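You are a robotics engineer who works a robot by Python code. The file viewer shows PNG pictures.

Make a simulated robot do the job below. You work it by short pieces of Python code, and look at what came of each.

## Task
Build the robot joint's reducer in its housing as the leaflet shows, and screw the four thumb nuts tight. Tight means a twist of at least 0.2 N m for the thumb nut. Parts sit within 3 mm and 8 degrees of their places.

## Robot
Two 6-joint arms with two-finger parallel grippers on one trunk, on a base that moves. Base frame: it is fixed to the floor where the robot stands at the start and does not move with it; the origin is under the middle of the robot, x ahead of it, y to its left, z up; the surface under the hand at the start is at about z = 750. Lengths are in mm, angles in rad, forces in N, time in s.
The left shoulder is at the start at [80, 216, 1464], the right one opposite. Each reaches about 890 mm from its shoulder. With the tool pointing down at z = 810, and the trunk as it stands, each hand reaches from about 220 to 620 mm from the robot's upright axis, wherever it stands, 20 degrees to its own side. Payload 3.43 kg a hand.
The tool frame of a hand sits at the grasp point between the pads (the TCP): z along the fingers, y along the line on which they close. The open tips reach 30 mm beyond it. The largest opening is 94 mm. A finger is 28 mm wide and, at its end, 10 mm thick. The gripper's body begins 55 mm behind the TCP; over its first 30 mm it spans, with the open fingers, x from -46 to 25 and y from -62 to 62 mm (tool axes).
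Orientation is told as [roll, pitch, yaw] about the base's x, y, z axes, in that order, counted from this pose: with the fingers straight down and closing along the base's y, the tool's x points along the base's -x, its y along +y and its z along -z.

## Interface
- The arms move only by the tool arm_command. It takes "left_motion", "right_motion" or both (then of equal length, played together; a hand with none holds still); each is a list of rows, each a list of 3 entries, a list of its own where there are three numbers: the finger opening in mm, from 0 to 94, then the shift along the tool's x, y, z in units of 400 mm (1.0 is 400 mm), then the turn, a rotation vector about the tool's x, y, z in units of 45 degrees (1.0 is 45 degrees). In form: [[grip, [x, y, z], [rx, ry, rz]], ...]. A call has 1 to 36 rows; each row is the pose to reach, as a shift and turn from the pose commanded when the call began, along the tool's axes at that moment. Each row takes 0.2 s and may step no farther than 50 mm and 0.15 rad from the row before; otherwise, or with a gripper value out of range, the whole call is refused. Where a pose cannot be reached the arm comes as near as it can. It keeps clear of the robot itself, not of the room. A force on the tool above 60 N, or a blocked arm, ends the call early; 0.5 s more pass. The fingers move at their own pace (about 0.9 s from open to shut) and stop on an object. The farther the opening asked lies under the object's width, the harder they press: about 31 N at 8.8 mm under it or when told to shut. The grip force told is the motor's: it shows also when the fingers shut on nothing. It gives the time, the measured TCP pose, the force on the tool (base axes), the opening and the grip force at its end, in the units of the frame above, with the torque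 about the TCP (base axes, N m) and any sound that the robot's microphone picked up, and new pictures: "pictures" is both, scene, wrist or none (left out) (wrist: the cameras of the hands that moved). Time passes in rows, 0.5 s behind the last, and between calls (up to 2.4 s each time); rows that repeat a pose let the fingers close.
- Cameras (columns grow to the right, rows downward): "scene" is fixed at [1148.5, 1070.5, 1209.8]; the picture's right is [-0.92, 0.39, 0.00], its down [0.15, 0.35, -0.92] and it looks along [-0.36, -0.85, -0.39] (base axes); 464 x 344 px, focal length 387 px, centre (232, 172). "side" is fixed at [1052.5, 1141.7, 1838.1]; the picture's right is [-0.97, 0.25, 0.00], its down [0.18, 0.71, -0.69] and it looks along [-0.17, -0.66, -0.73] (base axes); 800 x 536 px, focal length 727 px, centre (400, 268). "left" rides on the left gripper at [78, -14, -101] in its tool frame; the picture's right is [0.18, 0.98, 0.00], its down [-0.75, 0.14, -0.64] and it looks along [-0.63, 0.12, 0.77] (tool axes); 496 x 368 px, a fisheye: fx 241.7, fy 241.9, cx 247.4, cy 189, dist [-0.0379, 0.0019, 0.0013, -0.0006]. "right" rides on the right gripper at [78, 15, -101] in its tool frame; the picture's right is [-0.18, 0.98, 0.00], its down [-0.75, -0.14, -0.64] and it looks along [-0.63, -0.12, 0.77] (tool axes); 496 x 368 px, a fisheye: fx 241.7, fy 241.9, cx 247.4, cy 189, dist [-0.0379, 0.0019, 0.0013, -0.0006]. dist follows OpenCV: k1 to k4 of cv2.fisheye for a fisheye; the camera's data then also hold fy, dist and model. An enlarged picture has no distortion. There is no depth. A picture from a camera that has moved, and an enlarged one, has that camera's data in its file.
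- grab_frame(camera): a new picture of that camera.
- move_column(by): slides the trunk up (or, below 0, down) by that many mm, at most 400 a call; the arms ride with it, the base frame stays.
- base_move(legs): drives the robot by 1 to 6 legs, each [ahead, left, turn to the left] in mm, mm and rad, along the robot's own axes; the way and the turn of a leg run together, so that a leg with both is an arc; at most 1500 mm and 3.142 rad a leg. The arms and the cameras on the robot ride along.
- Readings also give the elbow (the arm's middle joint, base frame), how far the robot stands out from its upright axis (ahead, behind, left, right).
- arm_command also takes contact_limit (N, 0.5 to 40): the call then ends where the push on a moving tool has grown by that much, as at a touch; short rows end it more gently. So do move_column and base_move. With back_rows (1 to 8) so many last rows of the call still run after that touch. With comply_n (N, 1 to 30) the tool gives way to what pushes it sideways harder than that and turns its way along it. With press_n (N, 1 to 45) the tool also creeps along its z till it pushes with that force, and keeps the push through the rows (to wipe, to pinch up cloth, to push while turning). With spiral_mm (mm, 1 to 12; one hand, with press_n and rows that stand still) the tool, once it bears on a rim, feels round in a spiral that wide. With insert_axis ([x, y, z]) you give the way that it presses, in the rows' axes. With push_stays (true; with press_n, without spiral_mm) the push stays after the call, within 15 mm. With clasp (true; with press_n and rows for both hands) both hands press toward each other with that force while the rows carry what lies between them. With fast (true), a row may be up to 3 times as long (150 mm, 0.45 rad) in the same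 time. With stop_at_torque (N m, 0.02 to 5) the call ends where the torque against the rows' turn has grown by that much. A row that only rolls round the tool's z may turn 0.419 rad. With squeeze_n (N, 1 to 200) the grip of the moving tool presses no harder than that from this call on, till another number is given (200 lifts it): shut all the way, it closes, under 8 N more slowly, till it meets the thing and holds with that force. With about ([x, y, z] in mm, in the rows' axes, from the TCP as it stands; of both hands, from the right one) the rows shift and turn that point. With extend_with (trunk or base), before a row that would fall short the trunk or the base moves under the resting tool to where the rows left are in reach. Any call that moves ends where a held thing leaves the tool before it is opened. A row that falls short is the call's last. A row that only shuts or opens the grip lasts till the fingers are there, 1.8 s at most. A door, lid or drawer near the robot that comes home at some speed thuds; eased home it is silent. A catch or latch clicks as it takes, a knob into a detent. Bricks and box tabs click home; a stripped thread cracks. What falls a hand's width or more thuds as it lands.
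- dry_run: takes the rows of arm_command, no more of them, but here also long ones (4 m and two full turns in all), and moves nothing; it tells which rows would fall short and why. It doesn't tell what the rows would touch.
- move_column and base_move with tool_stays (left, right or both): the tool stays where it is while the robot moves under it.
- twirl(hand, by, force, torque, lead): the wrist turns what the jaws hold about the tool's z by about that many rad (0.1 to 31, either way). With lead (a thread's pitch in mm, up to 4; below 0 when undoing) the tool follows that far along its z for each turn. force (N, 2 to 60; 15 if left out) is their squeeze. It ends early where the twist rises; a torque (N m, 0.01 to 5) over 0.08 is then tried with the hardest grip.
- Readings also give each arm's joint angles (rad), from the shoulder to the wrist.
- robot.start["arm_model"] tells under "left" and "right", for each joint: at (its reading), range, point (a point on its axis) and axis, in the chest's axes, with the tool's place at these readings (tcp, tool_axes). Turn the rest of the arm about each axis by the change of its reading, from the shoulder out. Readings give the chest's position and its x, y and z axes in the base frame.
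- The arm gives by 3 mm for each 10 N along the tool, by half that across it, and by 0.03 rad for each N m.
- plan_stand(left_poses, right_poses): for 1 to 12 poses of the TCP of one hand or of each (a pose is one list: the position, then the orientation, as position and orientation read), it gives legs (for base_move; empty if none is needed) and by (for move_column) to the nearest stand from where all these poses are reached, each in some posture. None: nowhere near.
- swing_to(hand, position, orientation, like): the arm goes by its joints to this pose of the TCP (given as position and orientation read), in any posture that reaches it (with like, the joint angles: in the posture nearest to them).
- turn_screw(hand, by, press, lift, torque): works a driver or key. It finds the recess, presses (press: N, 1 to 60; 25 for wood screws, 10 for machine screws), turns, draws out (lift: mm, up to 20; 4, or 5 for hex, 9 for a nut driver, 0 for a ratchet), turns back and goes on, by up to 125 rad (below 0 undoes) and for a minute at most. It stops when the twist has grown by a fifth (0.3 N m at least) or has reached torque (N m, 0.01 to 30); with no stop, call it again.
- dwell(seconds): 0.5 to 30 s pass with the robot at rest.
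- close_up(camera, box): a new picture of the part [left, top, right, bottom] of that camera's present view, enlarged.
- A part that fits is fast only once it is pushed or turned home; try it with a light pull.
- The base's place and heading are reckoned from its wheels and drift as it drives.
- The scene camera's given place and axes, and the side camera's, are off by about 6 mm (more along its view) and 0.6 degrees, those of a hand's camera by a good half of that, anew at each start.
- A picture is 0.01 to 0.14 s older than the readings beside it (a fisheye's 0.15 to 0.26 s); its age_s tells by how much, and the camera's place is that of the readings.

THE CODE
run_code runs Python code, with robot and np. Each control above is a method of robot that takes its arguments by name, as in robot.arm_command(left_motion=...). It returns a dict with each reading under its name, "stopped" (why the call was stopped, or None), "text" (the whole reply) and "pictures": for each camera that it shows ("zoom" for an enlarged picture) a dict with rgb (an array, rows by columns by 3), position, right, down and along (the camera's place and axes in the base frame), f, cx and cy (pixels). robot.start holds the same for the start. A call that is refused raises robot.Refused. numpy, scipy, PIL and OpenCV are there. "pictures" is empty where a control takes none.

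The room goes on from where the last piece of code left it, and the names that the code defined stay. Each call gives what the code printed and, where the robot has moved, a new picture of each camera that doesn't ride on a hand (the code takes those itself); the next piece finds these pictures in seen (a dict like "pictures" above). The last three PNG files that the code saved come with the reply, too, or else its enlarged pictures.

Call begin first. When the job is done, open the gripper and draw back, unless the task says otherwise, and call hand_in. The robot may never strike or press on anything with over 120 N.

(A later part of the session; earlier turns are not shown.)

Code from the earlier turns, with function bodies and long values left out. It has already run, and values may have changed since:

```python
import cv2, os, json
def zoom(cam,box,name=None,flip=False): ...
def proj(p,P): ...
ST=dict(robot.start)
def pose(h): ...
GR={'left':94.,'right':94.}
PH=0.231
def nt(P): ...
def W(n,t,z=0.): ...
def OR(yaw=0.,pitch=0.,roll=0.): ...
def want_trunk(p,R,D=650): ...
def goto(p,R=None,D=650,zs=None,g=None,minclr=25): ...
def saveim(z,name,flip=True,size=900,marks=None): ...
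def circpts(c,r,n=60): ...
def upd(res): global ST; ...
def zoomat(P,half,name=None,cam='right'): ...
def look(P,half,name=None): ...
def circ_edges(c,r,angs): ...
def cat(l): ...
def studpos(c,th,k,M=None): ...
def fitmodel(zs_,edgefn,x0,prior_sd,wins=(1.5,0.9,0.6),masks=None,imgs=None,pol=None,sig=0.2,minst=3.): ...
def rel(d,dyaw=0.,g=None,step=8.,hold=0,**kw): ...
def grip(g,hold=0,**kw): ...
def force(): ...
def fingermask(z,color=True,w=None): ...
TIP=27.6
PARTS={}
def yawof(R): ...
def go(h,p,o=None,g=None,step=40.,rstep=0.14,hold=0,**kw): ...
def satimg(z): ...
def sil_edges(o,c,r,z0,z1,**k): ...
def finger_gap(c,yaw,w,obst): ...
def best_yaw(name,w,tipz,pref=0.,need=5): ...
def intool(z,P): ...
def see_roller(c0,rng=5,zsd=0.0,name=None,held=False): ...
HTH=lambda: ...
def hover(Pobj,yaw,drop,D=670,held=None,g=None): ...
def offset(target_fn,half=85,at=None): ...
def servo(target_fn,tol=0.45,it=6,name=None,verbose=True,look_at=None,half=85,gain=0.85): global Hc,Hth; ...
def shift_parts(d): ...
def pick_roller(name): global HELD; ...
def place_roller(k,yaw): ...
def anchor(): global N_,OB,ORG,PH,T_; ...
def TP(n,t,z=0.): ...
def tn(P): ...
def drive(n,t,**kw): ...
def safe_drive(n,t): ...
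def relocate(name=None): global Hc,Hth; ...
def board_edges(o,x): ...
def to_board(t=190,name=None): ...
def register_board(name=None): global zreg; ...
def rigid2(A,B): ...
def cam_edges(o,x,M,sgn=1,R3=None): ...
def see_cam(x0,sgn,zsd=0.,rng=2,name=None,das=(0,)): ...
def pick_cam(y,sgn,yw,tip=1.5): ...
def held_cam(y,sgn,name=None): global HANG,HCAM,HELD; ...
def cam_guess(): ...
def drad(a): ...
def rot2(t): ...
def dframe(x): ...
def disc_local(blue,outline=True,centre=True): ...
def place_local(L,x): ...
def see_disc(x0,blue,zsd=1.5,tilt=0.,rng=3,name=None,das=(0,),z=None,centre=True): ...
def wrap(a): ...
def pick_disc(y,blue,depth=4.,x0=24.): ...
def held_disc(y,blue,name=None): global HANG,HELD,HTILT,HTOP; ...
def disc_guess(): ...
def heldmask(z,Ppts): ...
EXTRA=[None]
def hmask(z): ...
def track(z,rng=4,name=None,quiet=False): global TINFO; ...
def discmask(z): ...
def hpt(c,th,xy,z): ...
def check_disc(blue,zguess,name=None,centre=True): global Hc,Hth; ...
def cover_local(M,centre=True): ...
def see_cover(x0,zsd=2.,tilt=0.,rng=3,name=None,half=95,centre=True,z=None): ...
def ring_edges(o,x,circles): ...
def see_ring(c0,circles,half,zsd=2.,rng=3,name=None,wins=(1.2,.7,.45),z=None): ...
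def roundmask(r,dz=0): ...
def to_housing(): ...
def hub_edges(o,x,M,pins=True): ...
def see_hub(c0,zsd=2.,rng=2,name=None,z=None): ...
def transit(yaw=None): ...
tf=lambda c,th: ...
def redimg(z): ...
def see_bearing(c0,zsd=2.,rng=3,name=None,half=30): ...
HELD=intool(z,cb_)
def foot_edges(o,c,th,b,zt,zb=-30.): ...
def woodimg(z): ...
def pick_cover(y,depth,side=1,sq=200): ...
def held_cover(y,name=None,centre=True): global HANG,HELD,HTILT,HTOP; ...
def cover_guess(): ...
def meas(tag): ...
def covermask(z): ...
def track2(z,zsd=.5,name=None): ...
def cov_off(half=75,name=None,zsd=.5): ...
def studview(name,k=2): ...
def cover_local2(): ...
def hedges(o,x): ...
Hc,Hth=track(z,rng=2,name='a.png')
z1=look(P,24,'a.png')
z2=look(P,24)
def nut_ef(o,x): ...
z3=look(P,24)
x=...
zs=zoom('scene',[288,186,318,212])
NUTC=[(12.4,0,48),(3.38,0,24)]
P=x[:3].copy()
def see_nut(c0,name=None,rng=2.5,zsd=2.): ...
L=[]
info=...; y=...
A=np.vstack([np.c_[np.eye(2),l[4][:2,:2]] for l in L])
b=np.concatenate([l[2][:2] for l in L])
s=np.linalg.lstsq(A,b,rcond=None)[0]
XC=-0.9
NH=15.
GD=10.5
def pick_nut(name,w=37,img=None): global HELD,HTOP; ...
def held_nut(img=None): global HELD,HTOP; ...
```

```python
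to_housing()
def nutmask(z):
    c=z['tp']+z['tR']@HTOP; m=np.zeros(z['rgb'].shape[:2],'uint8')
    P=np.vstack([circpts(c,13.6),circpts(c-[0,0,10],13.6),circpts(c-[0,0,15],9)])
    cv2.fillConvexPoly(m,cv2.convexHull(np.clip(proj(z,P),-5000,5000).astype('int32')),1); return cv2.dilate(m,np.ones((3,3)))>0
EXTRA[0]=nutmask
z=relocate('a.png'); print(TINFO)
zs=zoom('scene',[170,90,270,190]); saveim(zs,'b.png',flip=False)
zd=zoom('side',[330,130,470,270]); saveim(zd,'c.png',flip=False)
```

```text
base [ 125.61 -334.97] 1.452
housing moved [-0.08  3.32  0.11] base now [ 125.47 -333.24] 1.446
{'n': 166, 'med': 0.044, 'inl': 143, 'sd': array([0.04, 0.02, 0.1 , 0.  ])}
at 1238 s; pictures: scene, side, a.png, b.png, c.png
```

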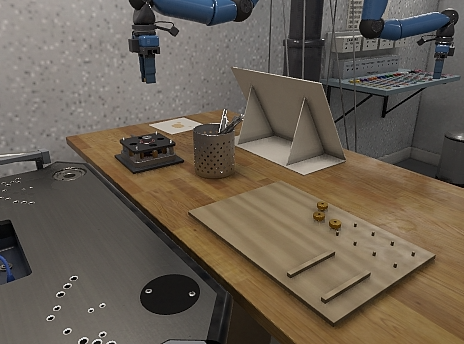

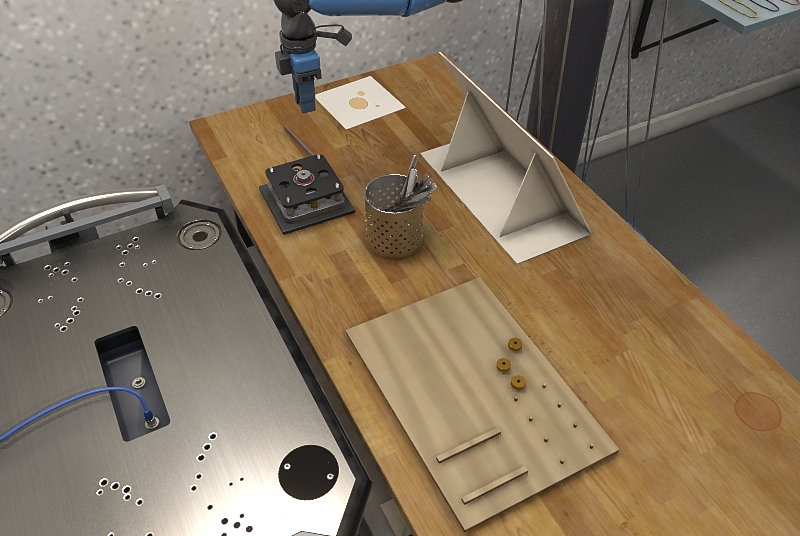

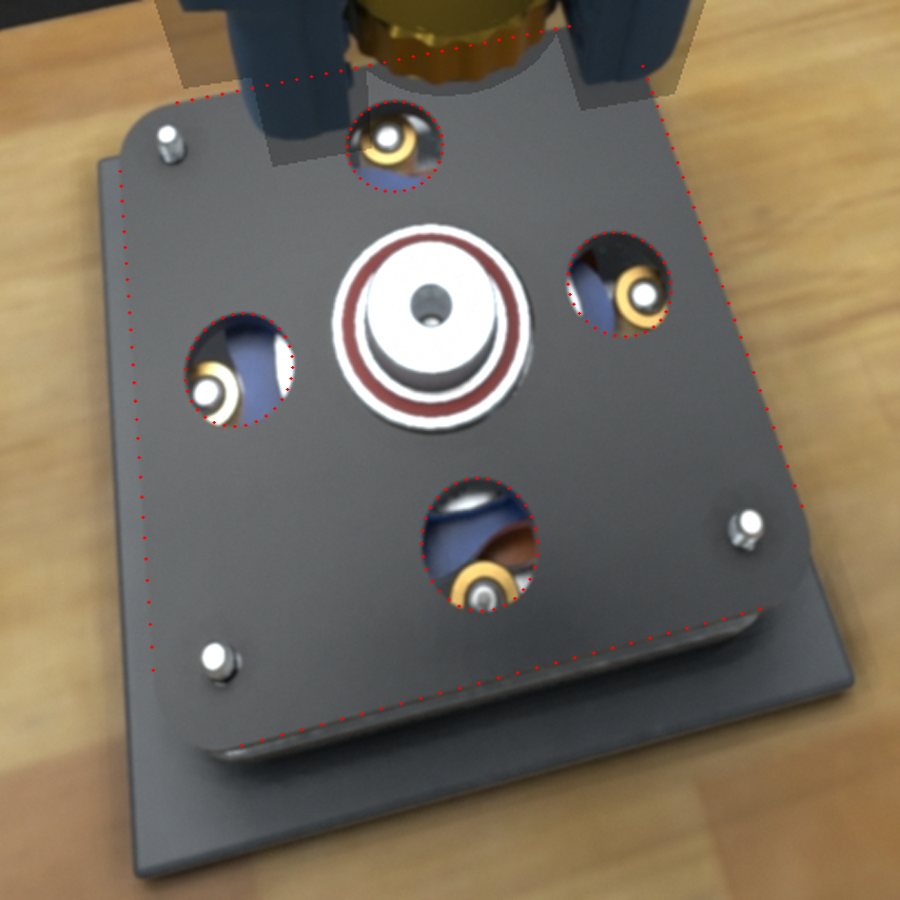

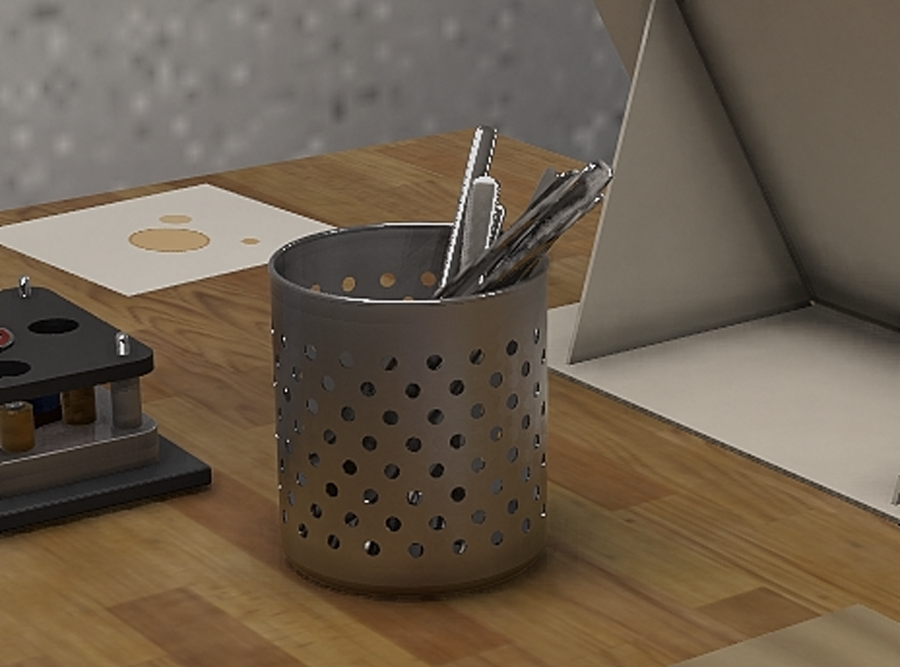

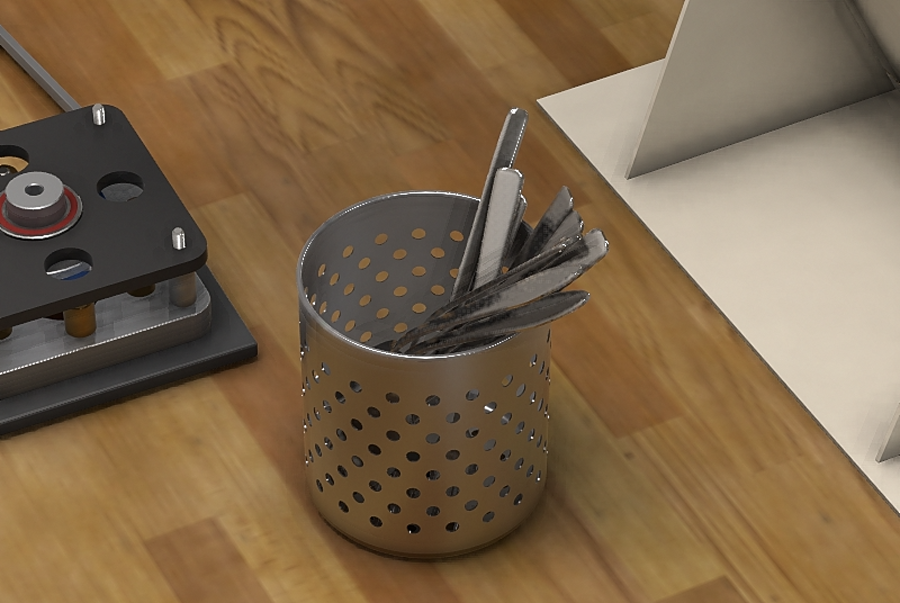

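```python
def ray(z,u,v):
    s=z['rgb'].shape[1]/900; d=z['along']+np.array(z['right'])*(u*s-z['cx'])/z['f']+np.array(z['down'])*(v*s-z['cy'])/z['f']; return np.array(z['position']),d/np.linalg.norm(d)
def tri2(a,b):
    A=sum(np.eye(3)-np.outer(d,d) for o,d in(a,b)); bb=sum((np.eye(3)-np.outer(d,d))@o for o,d in(a,b)); return np.linalg.solve(A,bb)
s1=tri2(ray(zs,122,333),ray(zd,177,229)); s2=tri2(ray(zs,24,278),ray(zd,98,105))
o1=studpos(Hc,Hth,1)+[0,0,45]-s1; o2=studpos(Hc,Hth,2)+[0,0,45]-s2; print(nt(o1),nt(o2))
for nm,a,b in(('knife',(486,128),(517,109)),('k2',(486,180),(508,170)),('k3',(603,163),(600,235)),('k4',(555,172),(563,187))):
    P=tri2(ray(zs,*a),ray(zd,*b))+o1; d=nt(P-studpos(Hc,Hth,1)); print(nm,tn(P),'from stud1',np.hypot(*d[:2]).round(0),np.degrees(np.arctan2(d[1],d[0])).round(0))
```

```text
[ 32.01  78.96 -23.2 ] [ 50.96  75.22 -21.46]
knife [ 738.35 -128.54  922.27] from stud1 166.0 135.0
k2 [ 754.74 -111.59  905.29] from stud1 167.0 127.0
k3 [766.3  -28.38 929.93] from stud1 234.0 112.0
k4 [747.36 -77.96 914.  ] from stud1 199.0 123.0
at 1238 s; pictures: none, as the robot has not moved
```

```python
K=2
hover(studpos(Hc,Hth,K)+[0,0,45+30],0.,40,D=665)
z=look(Hc+[0,0,35],95); Hc,Hth=track(z,rng=3,name='a.png')
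held_nut()
s=studpos(Hc,Hth,K)+[0,0,45]
z,y,info=see_ring(s,[(2.,0,32)],12,zsd=.01,rng=1.2,name='b.png',wins=(.6,.45,.3)); print(nt(y-s),info)
```

```text
housing [ 910.83 -300.46  782.02] 0.04 {'n': 134, 'med': 0.043, 'inl': 126, 'sd': array([0.03, 0.04, 0.07, 0.  ])}
  held top [-1.61  0.25 16.94] 46 46 0.037 width 24.2
[ 0.34  0.67 -0.  ] {'n': 32, 'med': 0.014, 'inl': 32, 'sd': array([0.02, 0.02, 0.01])}
at 1241 s; pictures: scene, side, a.png, b.png
```

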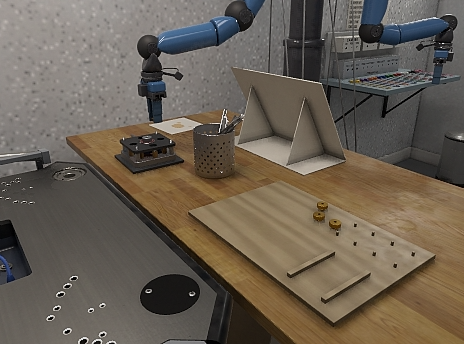

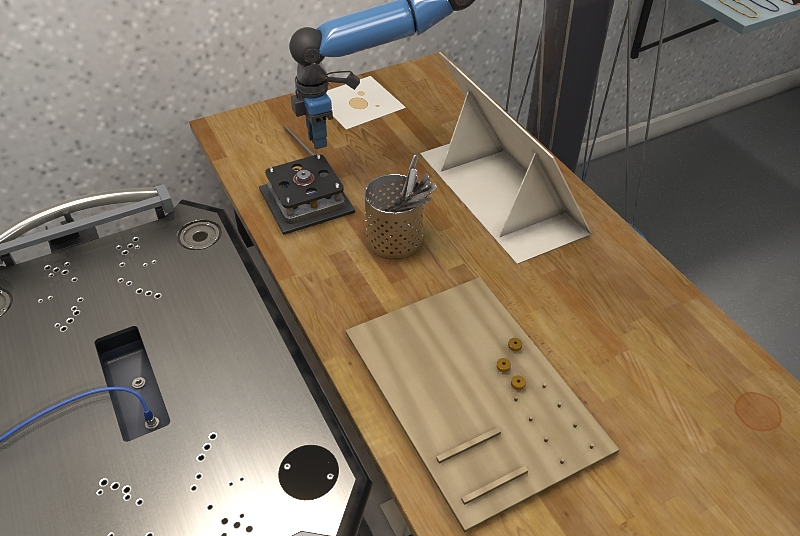

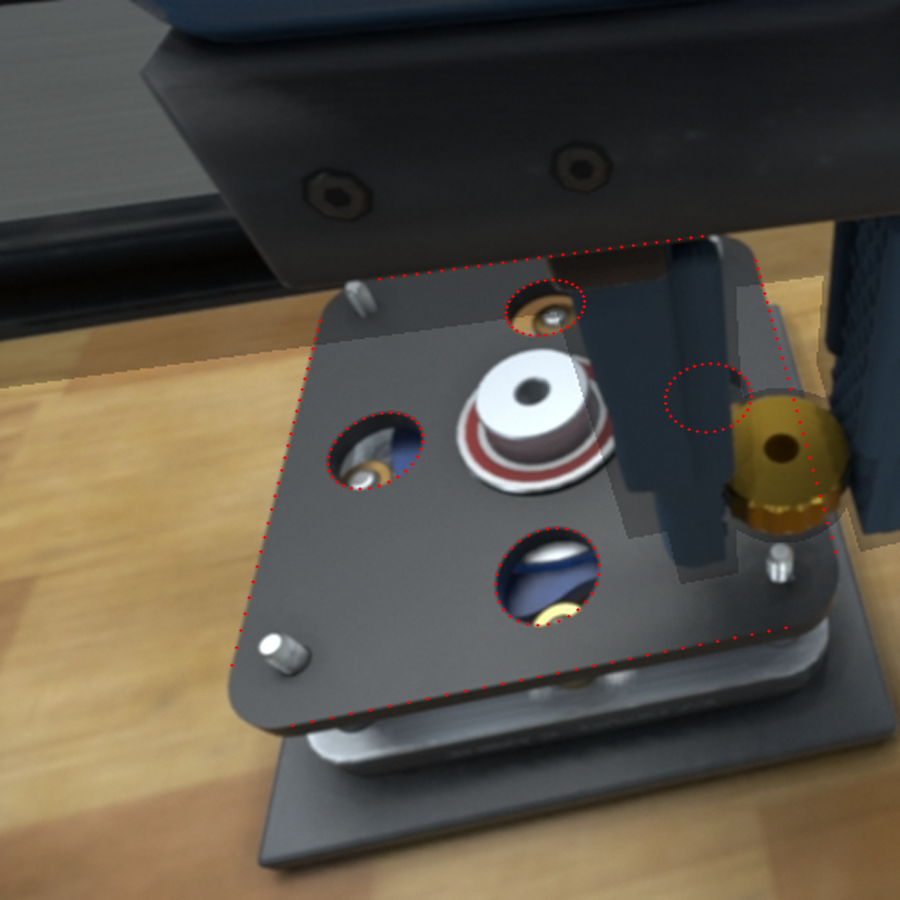

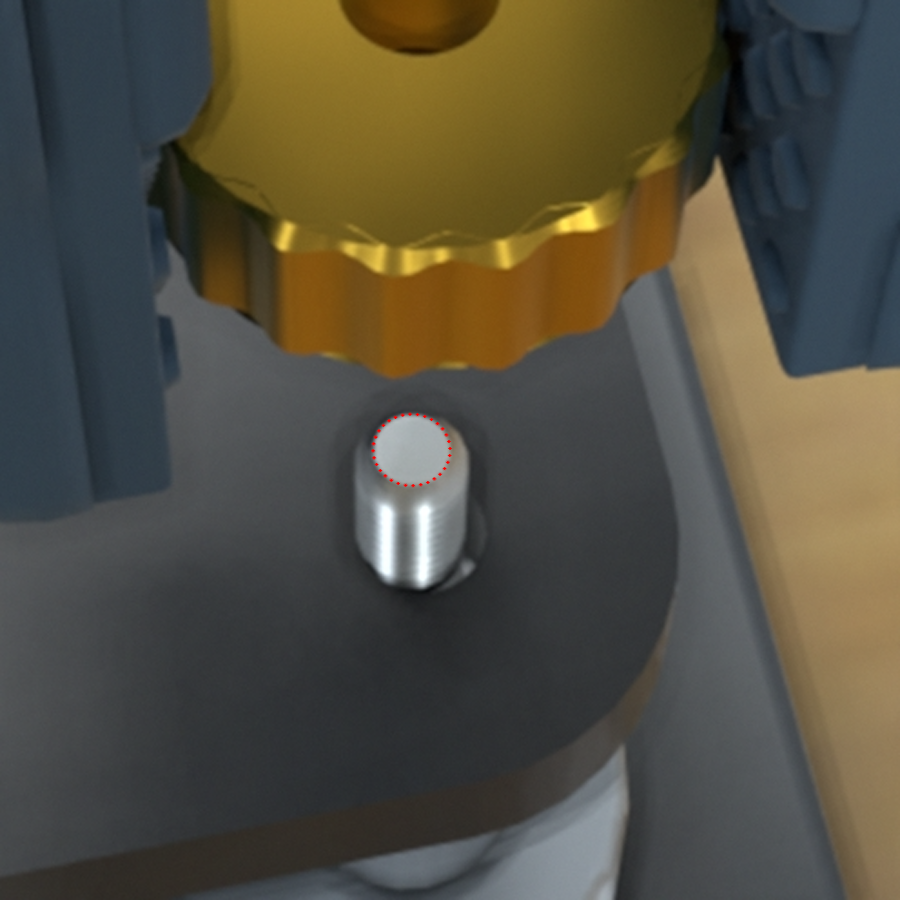

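```python
def ray(z,u,v):
    d=np.array(z['along'])+np.array(z['right'])*(u-z['cx'])/z['f']+np.array(z['down'])*(v-z['cy'])/z['f']; return np.array(z['position']),d/np.linalg.norm(d)
SO={K:y-s}
def stud(c,th,h=0): return studpos(c,th,K)+SO[K]+[0,0,45+h]
def lookat(): return (Hc+studpos(Hc,Hth,K))/2+[0,0,35]
rel(stud(Hc,Hth,4)-(pose('right')[0]+pose('right')[1]@HELD),step=5)
z,d=servo(lambda c,th:stud(c,th,3),tol=.4,look_at=lookat(),half=75,name='a.png',gain=.7); print(TINFO)
f0=force(); print(f0)
r=rel([0,0,-8],step=.5,contact_limit=3); print(force(),ST['right_wrist_torque'])
print(offset(stud,75,lookat()))
zoomat(stud(Hc,Hth)+W(-30,-70,20),50,'b.png',cam='scene')
```

```text
servo [[-1.12, 0.43, -1.23], [-0.01, 0.14, 0.29]]
{'n': 104, 'med': 0.045, 'inl': 96, 'sd': array([0.04, 0.05, 0.08, 0.  ])}
[-0.8  0.   0.5]
[2.7 1.5 0.3] [0.06, -0.09, 0.01]
[-0.6   0.33  3.93]
at 1249 s; pictures: scene, side, a.png, b.png
```

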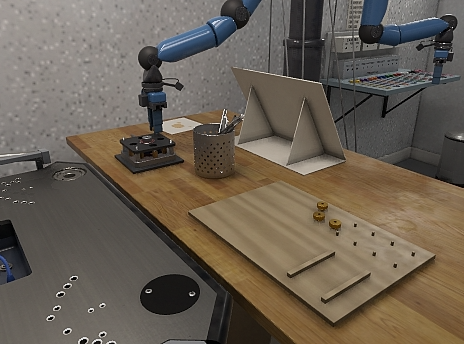

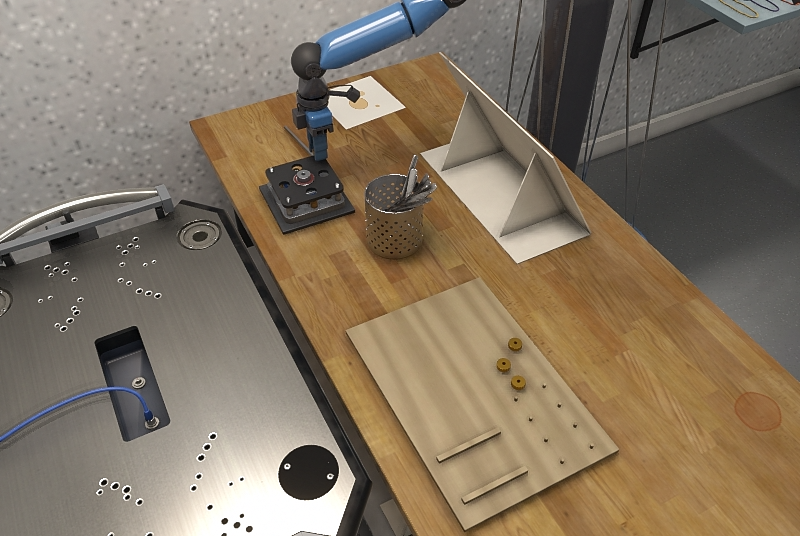

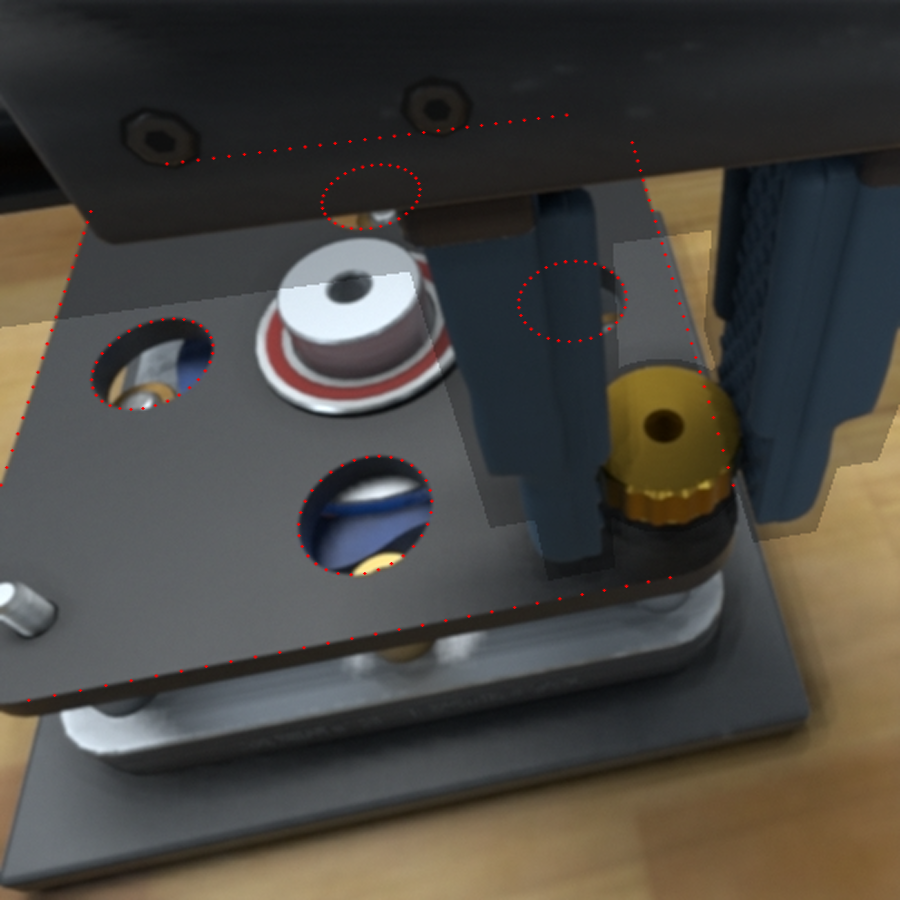

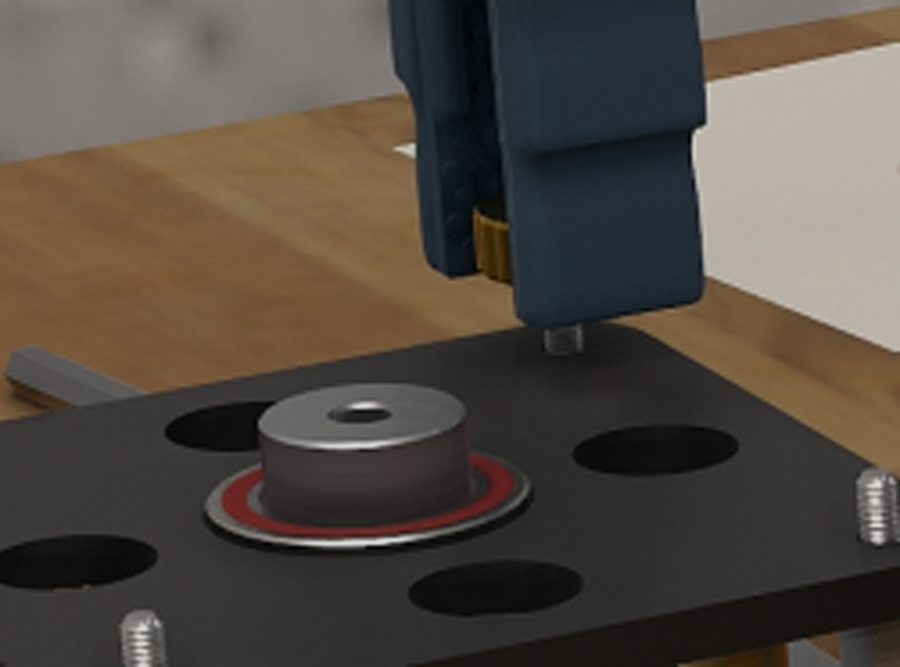

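```python
r=rel(W(0.4,0.1,0),step=.5); print(force())
r=rel([0,0,-3],step=.4,contact_limit=3); print(force(),ST['right_wrist_torque'])
print(offset(stud,75,lookat())); z=held_nut('a.png')
```

```text
[ 2.3 -0.1 -0.1]
  ! stopped in row 8 (right hand): the force on the tool changed by as much as was asked; the commanded pose now lies on the row's line, as far along as the tool got
[ 1.4  2.5 -1. ] [0.02, -0.09, 0.0]
[-0.9   0.32  7.96]
  held top [-1.74  0.31 16.85] 45 45 0.039 width 24.2
at 1254 s; pictures: scene, side, a.png
```

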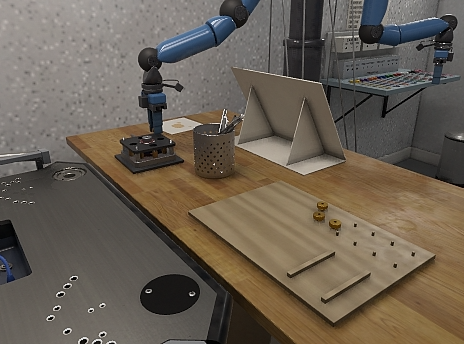

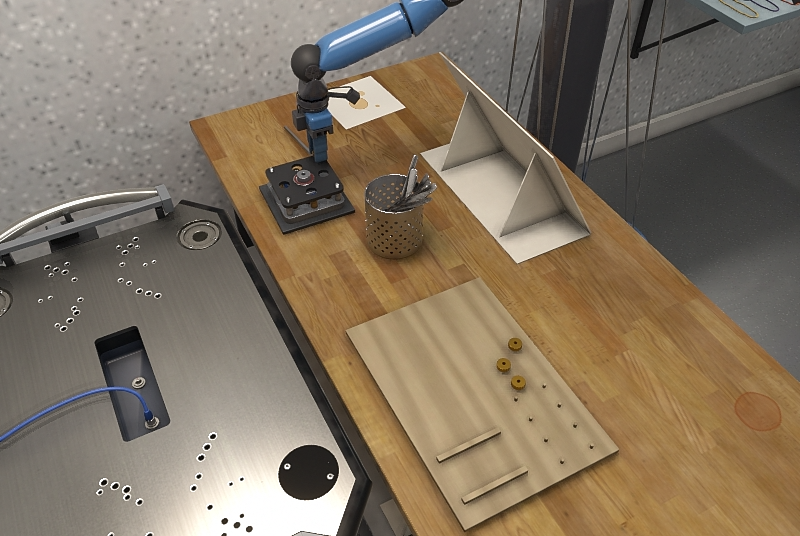

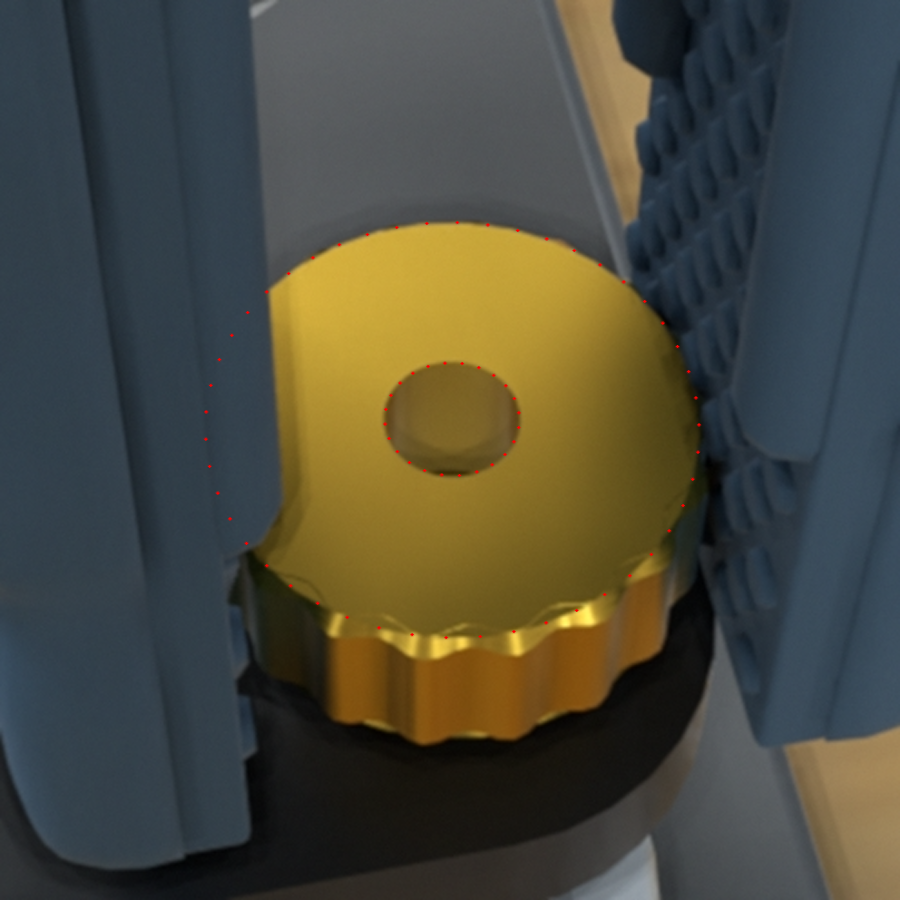

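```python
for i in range(3):
    r=rel([0,0,-.7],step=.35,contact_limit=5); f=force(); print(nt(f).round(1),ST['right_wrist_torque'],offset(stud,75,lookat()), r.get('sound'))
    if f[2]>3: break
zoomat(stud(Hc,Hth)+W(-30,-70,20),50,'b.png',cam='scene')
print(r['text'][900:])
```

```text
[ 1.6  2.2 -1.9] [0.04, -0.07, 0.05] [-1.06  0.26  7.94] None
[2.  2.7 1.4] [0.07, -0.05, 0.01] [-1.07  0.25  7.96] None
[2.6 2.1 2.4] [0.05, 0.01, 0.02] [-1.04  0.25  7.93] None
0.2331, 0.0], [0.0, 0.0003, 1.0]]
at 1258 s; pictures: scene, side, b.png
```

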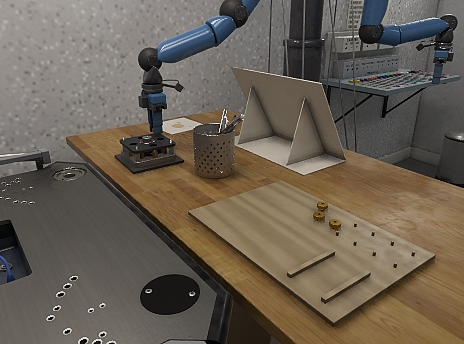

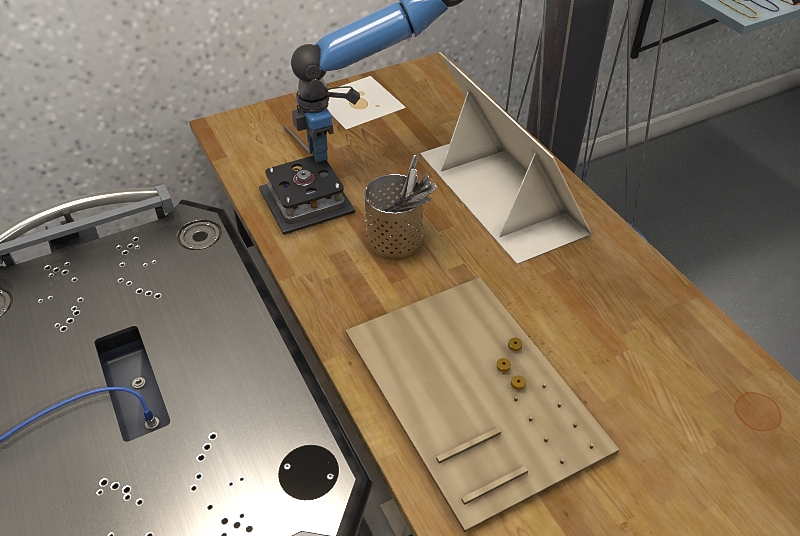

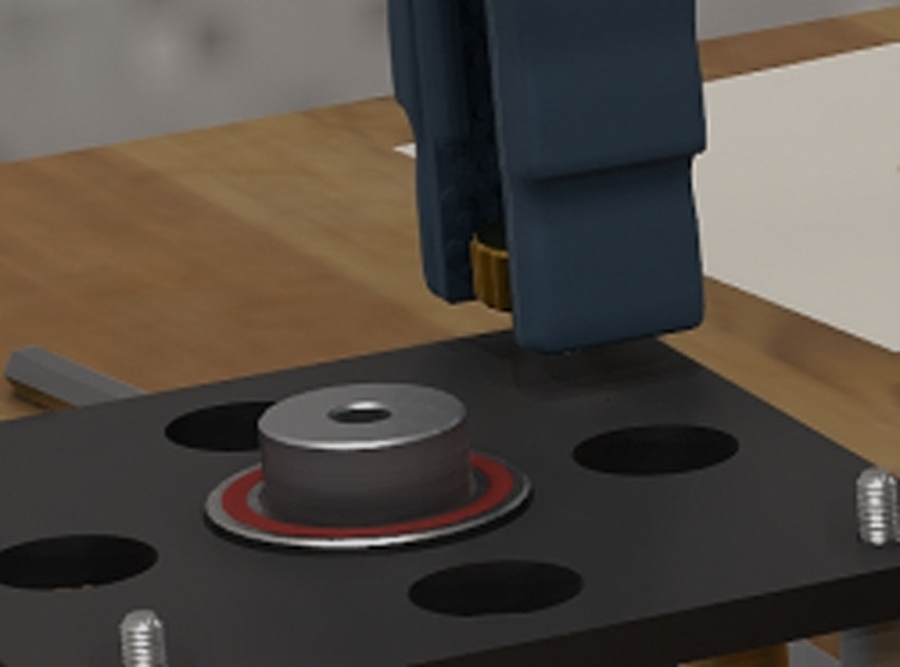

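```python
def nut_now(name=None):
    z=look(lookat(),75); c,th=track(z,rng=0,quiet=True)
    p,R=pose('right'); z,y,info=see_nut(p+R@HTOP,name=name,rng=2,zsd=3)
    print('  nut top over cover',nt(y-stud(c,th)+[0,0,10]).round(2),'in tool',intool(z,y).round(2),info['inl'],info['med'],'housing',tn(c),round(np.degrees(wrap(th-PH)),2)); return y
nut_now()
r=robot.twirl(hand='right',by=6.28,force=15,lead=1.0); upd(r); print(r['text']); GR['right']=ST['right_width']
print(tn(pose('right')[0]),np.degrees(yawof(pose('right')[1])))
```

```text
nut top over cover [ 1.07 -0.28 17.06] in tool [-1.74  0.29 16.86] 46 0.038 housing [ 910.99 -300.9   782.61] 0.03
time: 1283.7
left_position: [-280.6, -209.9, 938.9]
left_orientation: [-0.004, -0.006, 2.408]
left_contact_force: [-0.9, 0.0, -1.1]
left_mean force: [-0.12, -0.17, 0.24]
left_wrist_torque: [0.0, 0.0, 0.0]
left_width: 93.9
left_grasp_force: 0.0
left_joint angles: [1.196, -0.182, 0.0, 1.951, 0.007, -1.766, -0.592]
left_elbow: [39.5, -257.6, 1117.9]
right_position: [927.6, -46.2, 849.4]
right_orientation: [0.007, 0.006, 0.361]
right_contact_force: [0.6, 0.2, 0.7]
right_mean force: [-0.06, -0.06, 0.03]
right_wrist_torque: [0.0, 0.0, 0.0]
right_width: 38.5
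right_grasp_force: 0.1
right_joint angles: [1.602, 0.567, 0.0, 0.668, 0.007, -1.243, -0.159]
right_elbow: [647.1, -105.9, 1195.5]
trunk travel left (down, up): [-812.0, 28.0]
robot x, y, heading: [237.3, -281.9, 1.805]
stands out: [305.0, 382.0, 545.0, 776.0]
chest position: [236.2, -278.8, 1480.6]
chest axes: [[-0.2331, 0.9724, -0.0001], [-0.9724, -0.2331, 0.0001], [0.0001, 0.0001, 1.0]]
fingers rolled: 6.283
strokes: 4
[ 854.56 -355.4   849.4 ] 0.09106569253835987
at 1284 s; pictures: scene, side, 1579_zoom.png, 1580_zoom.png
```

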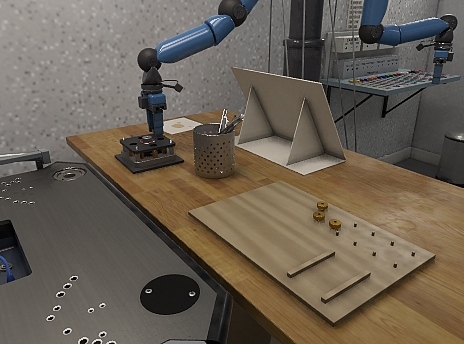

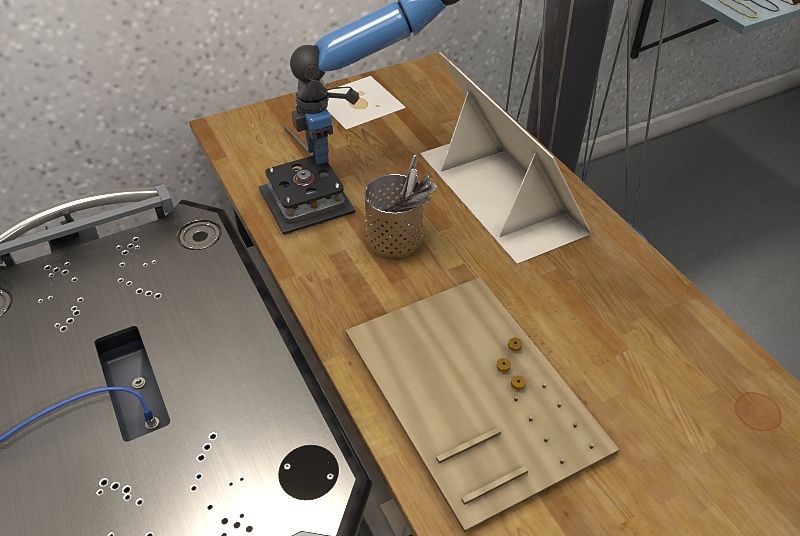

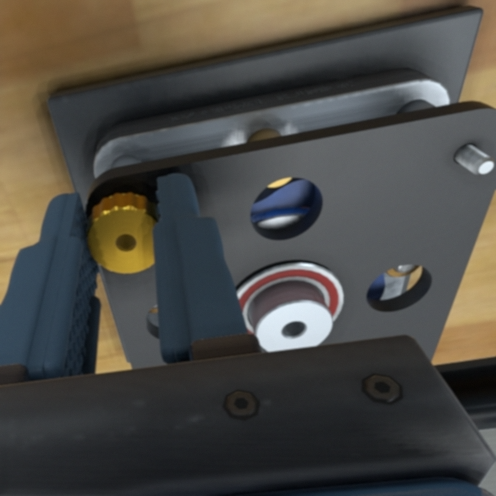

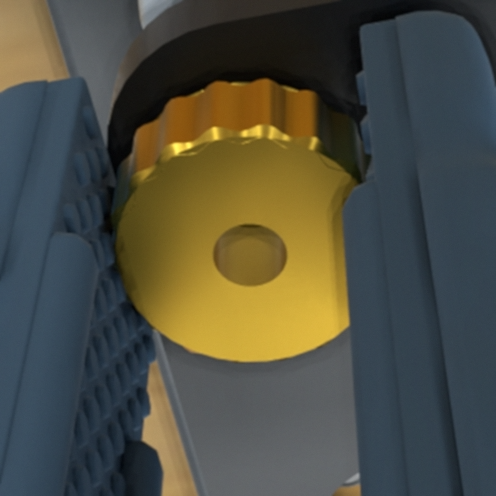

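```python
y=nut_now('a.png')
zoomat(stud(Hc,Hth)+W(-30,-70,20),50,'b.png',cam='scene')
```

```text
nut top over cover [ 0.97 -0.28 16.15] in tool [-1.27  0.29 16.22] 68 0.036 housing [ 911.3  -300.08  782.22] 0.11
at 1284 s; pictures: scene, side, a.png, b.png
```

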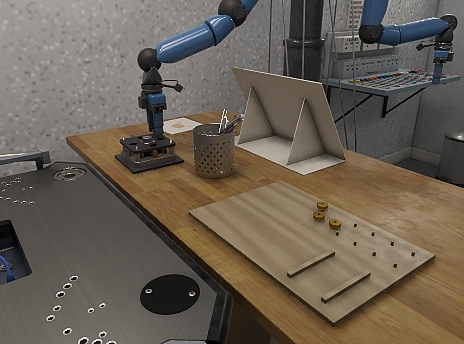

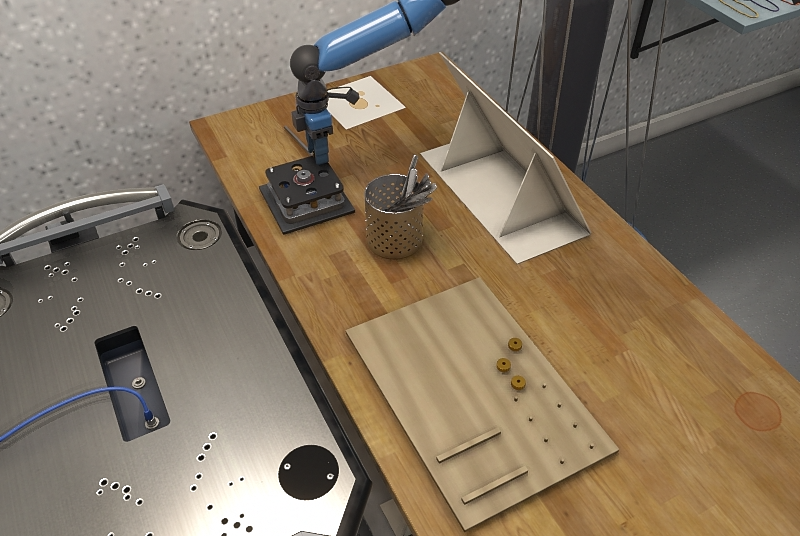

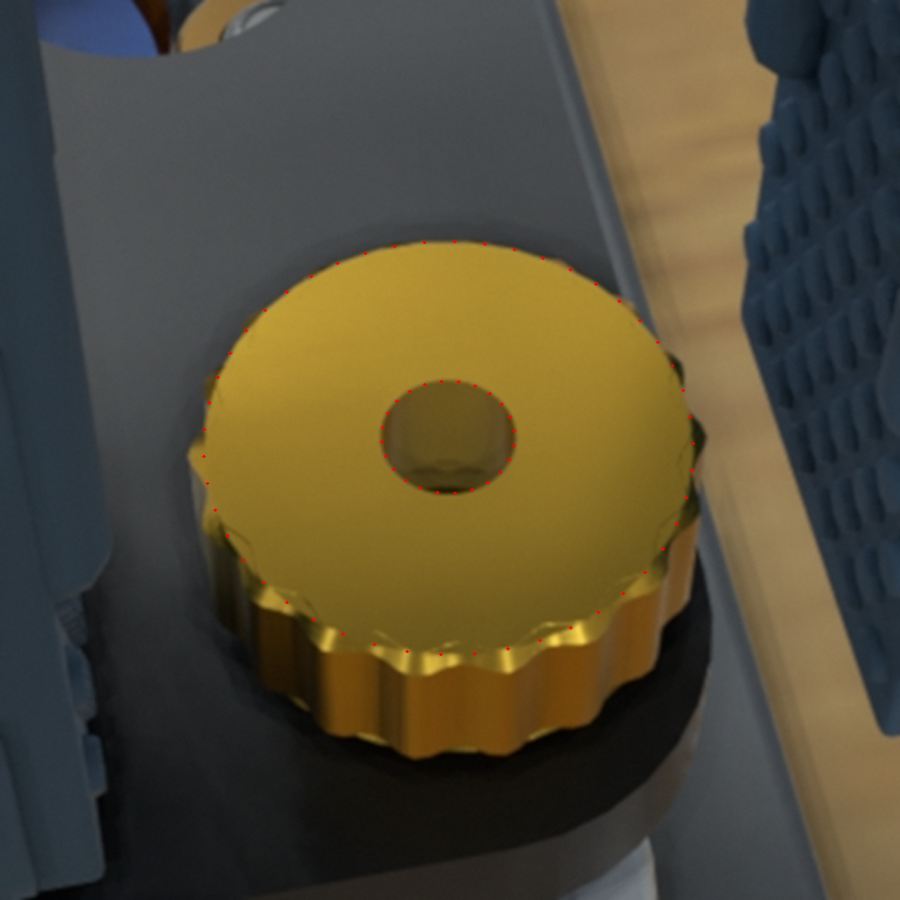

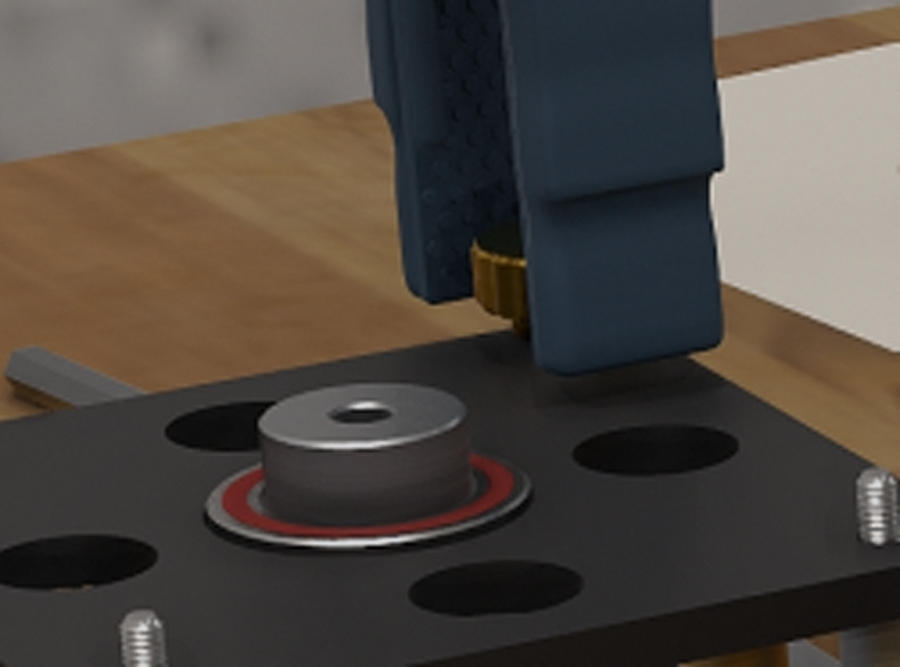

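```python
NUTC=[(12.25,0,48),(3.34,0,24)]; XC=0.; NH=16.
HTOP=np.array([-.3,.4,15.]); y=nut_now()
def tw(by,torque=None,force=15):
    kw=dict(torque=torque) if torque else {}
    r=robot.twirl(hand='right',by=by,force=force,lead=1.0,**kw); upd(r); GR['right']=ST['right_width']
    t=r['text']; print(t[t.index('chest axes'):].split('\n',1)[1]); print('stopped:',r['stopped'],'| yaw',round(np.degrees(yawof(pose('right')[1])),1),'w',ST['right_width'],tn(pose('right')[0])); return r
r=tw(20,0.35); print(r['text'][:200]); print([k for k in r if not k.startswith(('left','right'))])
y=nut_now('a.png')
```

```text
nut top over cover [ 0.08 -0.11 17.54] in tool [-0.35  0.46 14.83] 68 0.034 housing [ 911.29 -300.09  782.23] 0.1
fingers rolled: 18.5
strokes: 7
stopped: None | yaw -160.4 w 38.6 [ 854.99 -355.13  847.9 ]
time: 1344.5
left_position: [-280.7, -209.9, 938.9]
left_orientation: [-0.004, -0.006, 2.408]
left_contact_force: [-0.4, 0.2, 1.1]
left_mean force: [0.12, 0.14, -0.04]
left_wrist_torque: [0.0, 0.01, -
['stopped', 'text', 'time', 'trunk travel left (down, up)', 'robot x, y, heading', 'stands out', 'chest position', 'chest axes', 'fingers rolled', 'strokes', 'pictures']
  nut top over cover [-0.88 -0.25 14.54] in tool [-0.8   0.57 16.09] 64 0.039 housing [ 911.3  -300.86  782.24] -0.04
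at 1345 s; pictures: scene, side, a.png
```

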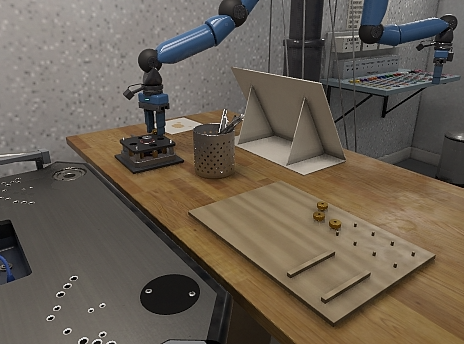

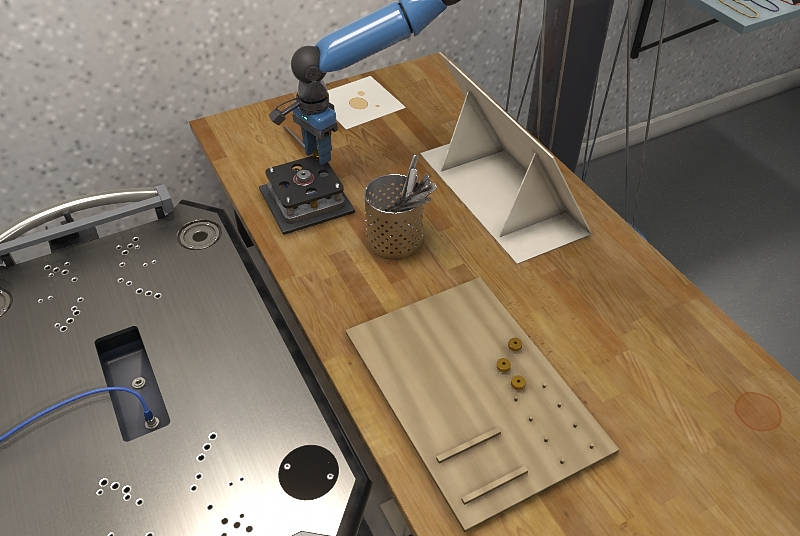

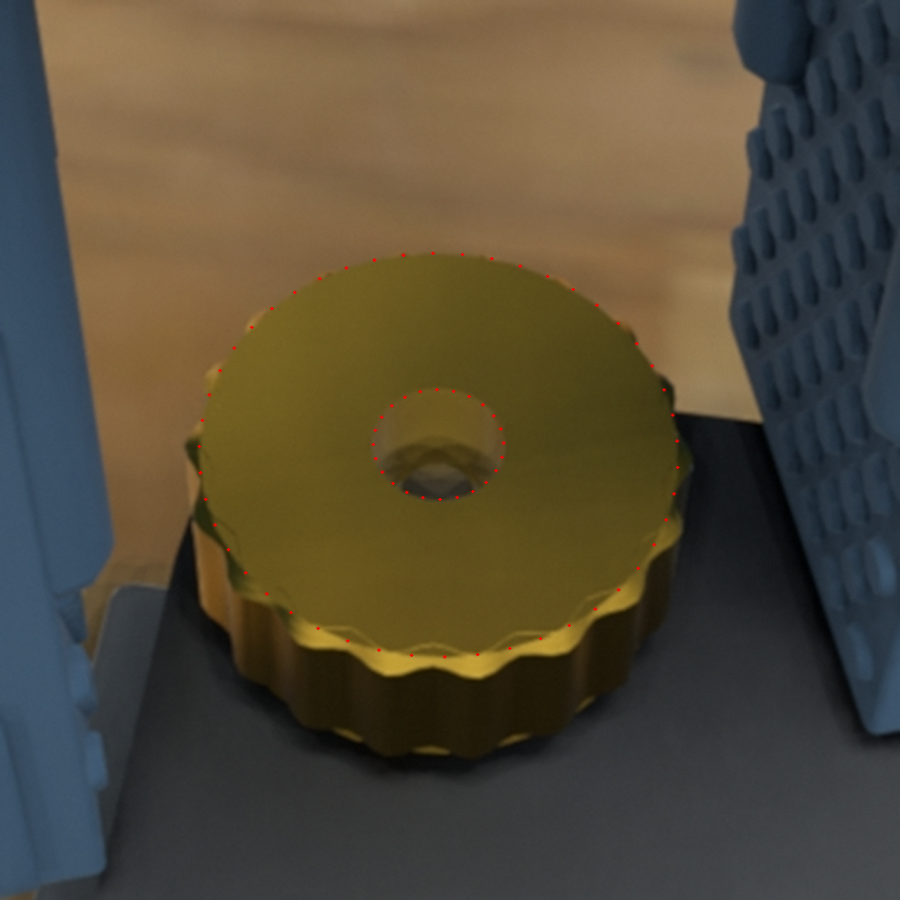

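```python
def recentre(yaw=0.,depth=16.8):
    p,R=pose('right'); dy=yaw-yawof(R)
    if abs(dy)>.02: rel([0,0,0],dyaw=dy)
    y=nut_now()
    for i in range(3):
        p,R=pose('right'); d=y-(p+R@[XC,.3,depth])
        if np.hypot(*d[:2])<.6 and abs(d[2])<.9: break
        rel(d*.8,step=2); y=nut_now()
    return y
y=recentre()
r=tw(12,0.35)
y=nut_now('a.png')
```

```text
  nut top over cover [ 0.63  0.25 13.63] in tool [-0.12 -0.18 15.73] 67 0.028 housing [ 910.62 -300.31  783.5 ] -0.04
  nut top over cover [ 0.31 -0.11 14.16] in tool [ 0.24  1.16 16.55] 67 0.024 housing [ 911.04 -300.61  783.65] 0.0
  nut top over cover [ 0.62  0.26 13.65] in tool [ 0.05 -0.34 16.28] 66 0.03 housing [ 910.65 -300.8   783.61] 0.05
  nut top over cover [ 0.29 -0.07 14.17] in tool [ 0.36  1.1  16.99] 68 0.025 housing [ 910.42 -300.31  783.18] 0.05
fingers rolled: 5.236
strokes: 4
stopped: it turns too hard, or the strokes slip, at about 0.24 N m
stopped: it turns too hard, or the strokes slip, at about 0.24 N m | yaw -130.3 w 38.9 [ 855.79 -356.39  848.  ]
  nut top over cover [-0.69 -0.53 14.35] in tool [-0.95  0.38 16.16] 69 0.037 housing [ 911.6  -301.7   782.06] -0.14
at 1382 s; pictures: scene, side, a.png
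```

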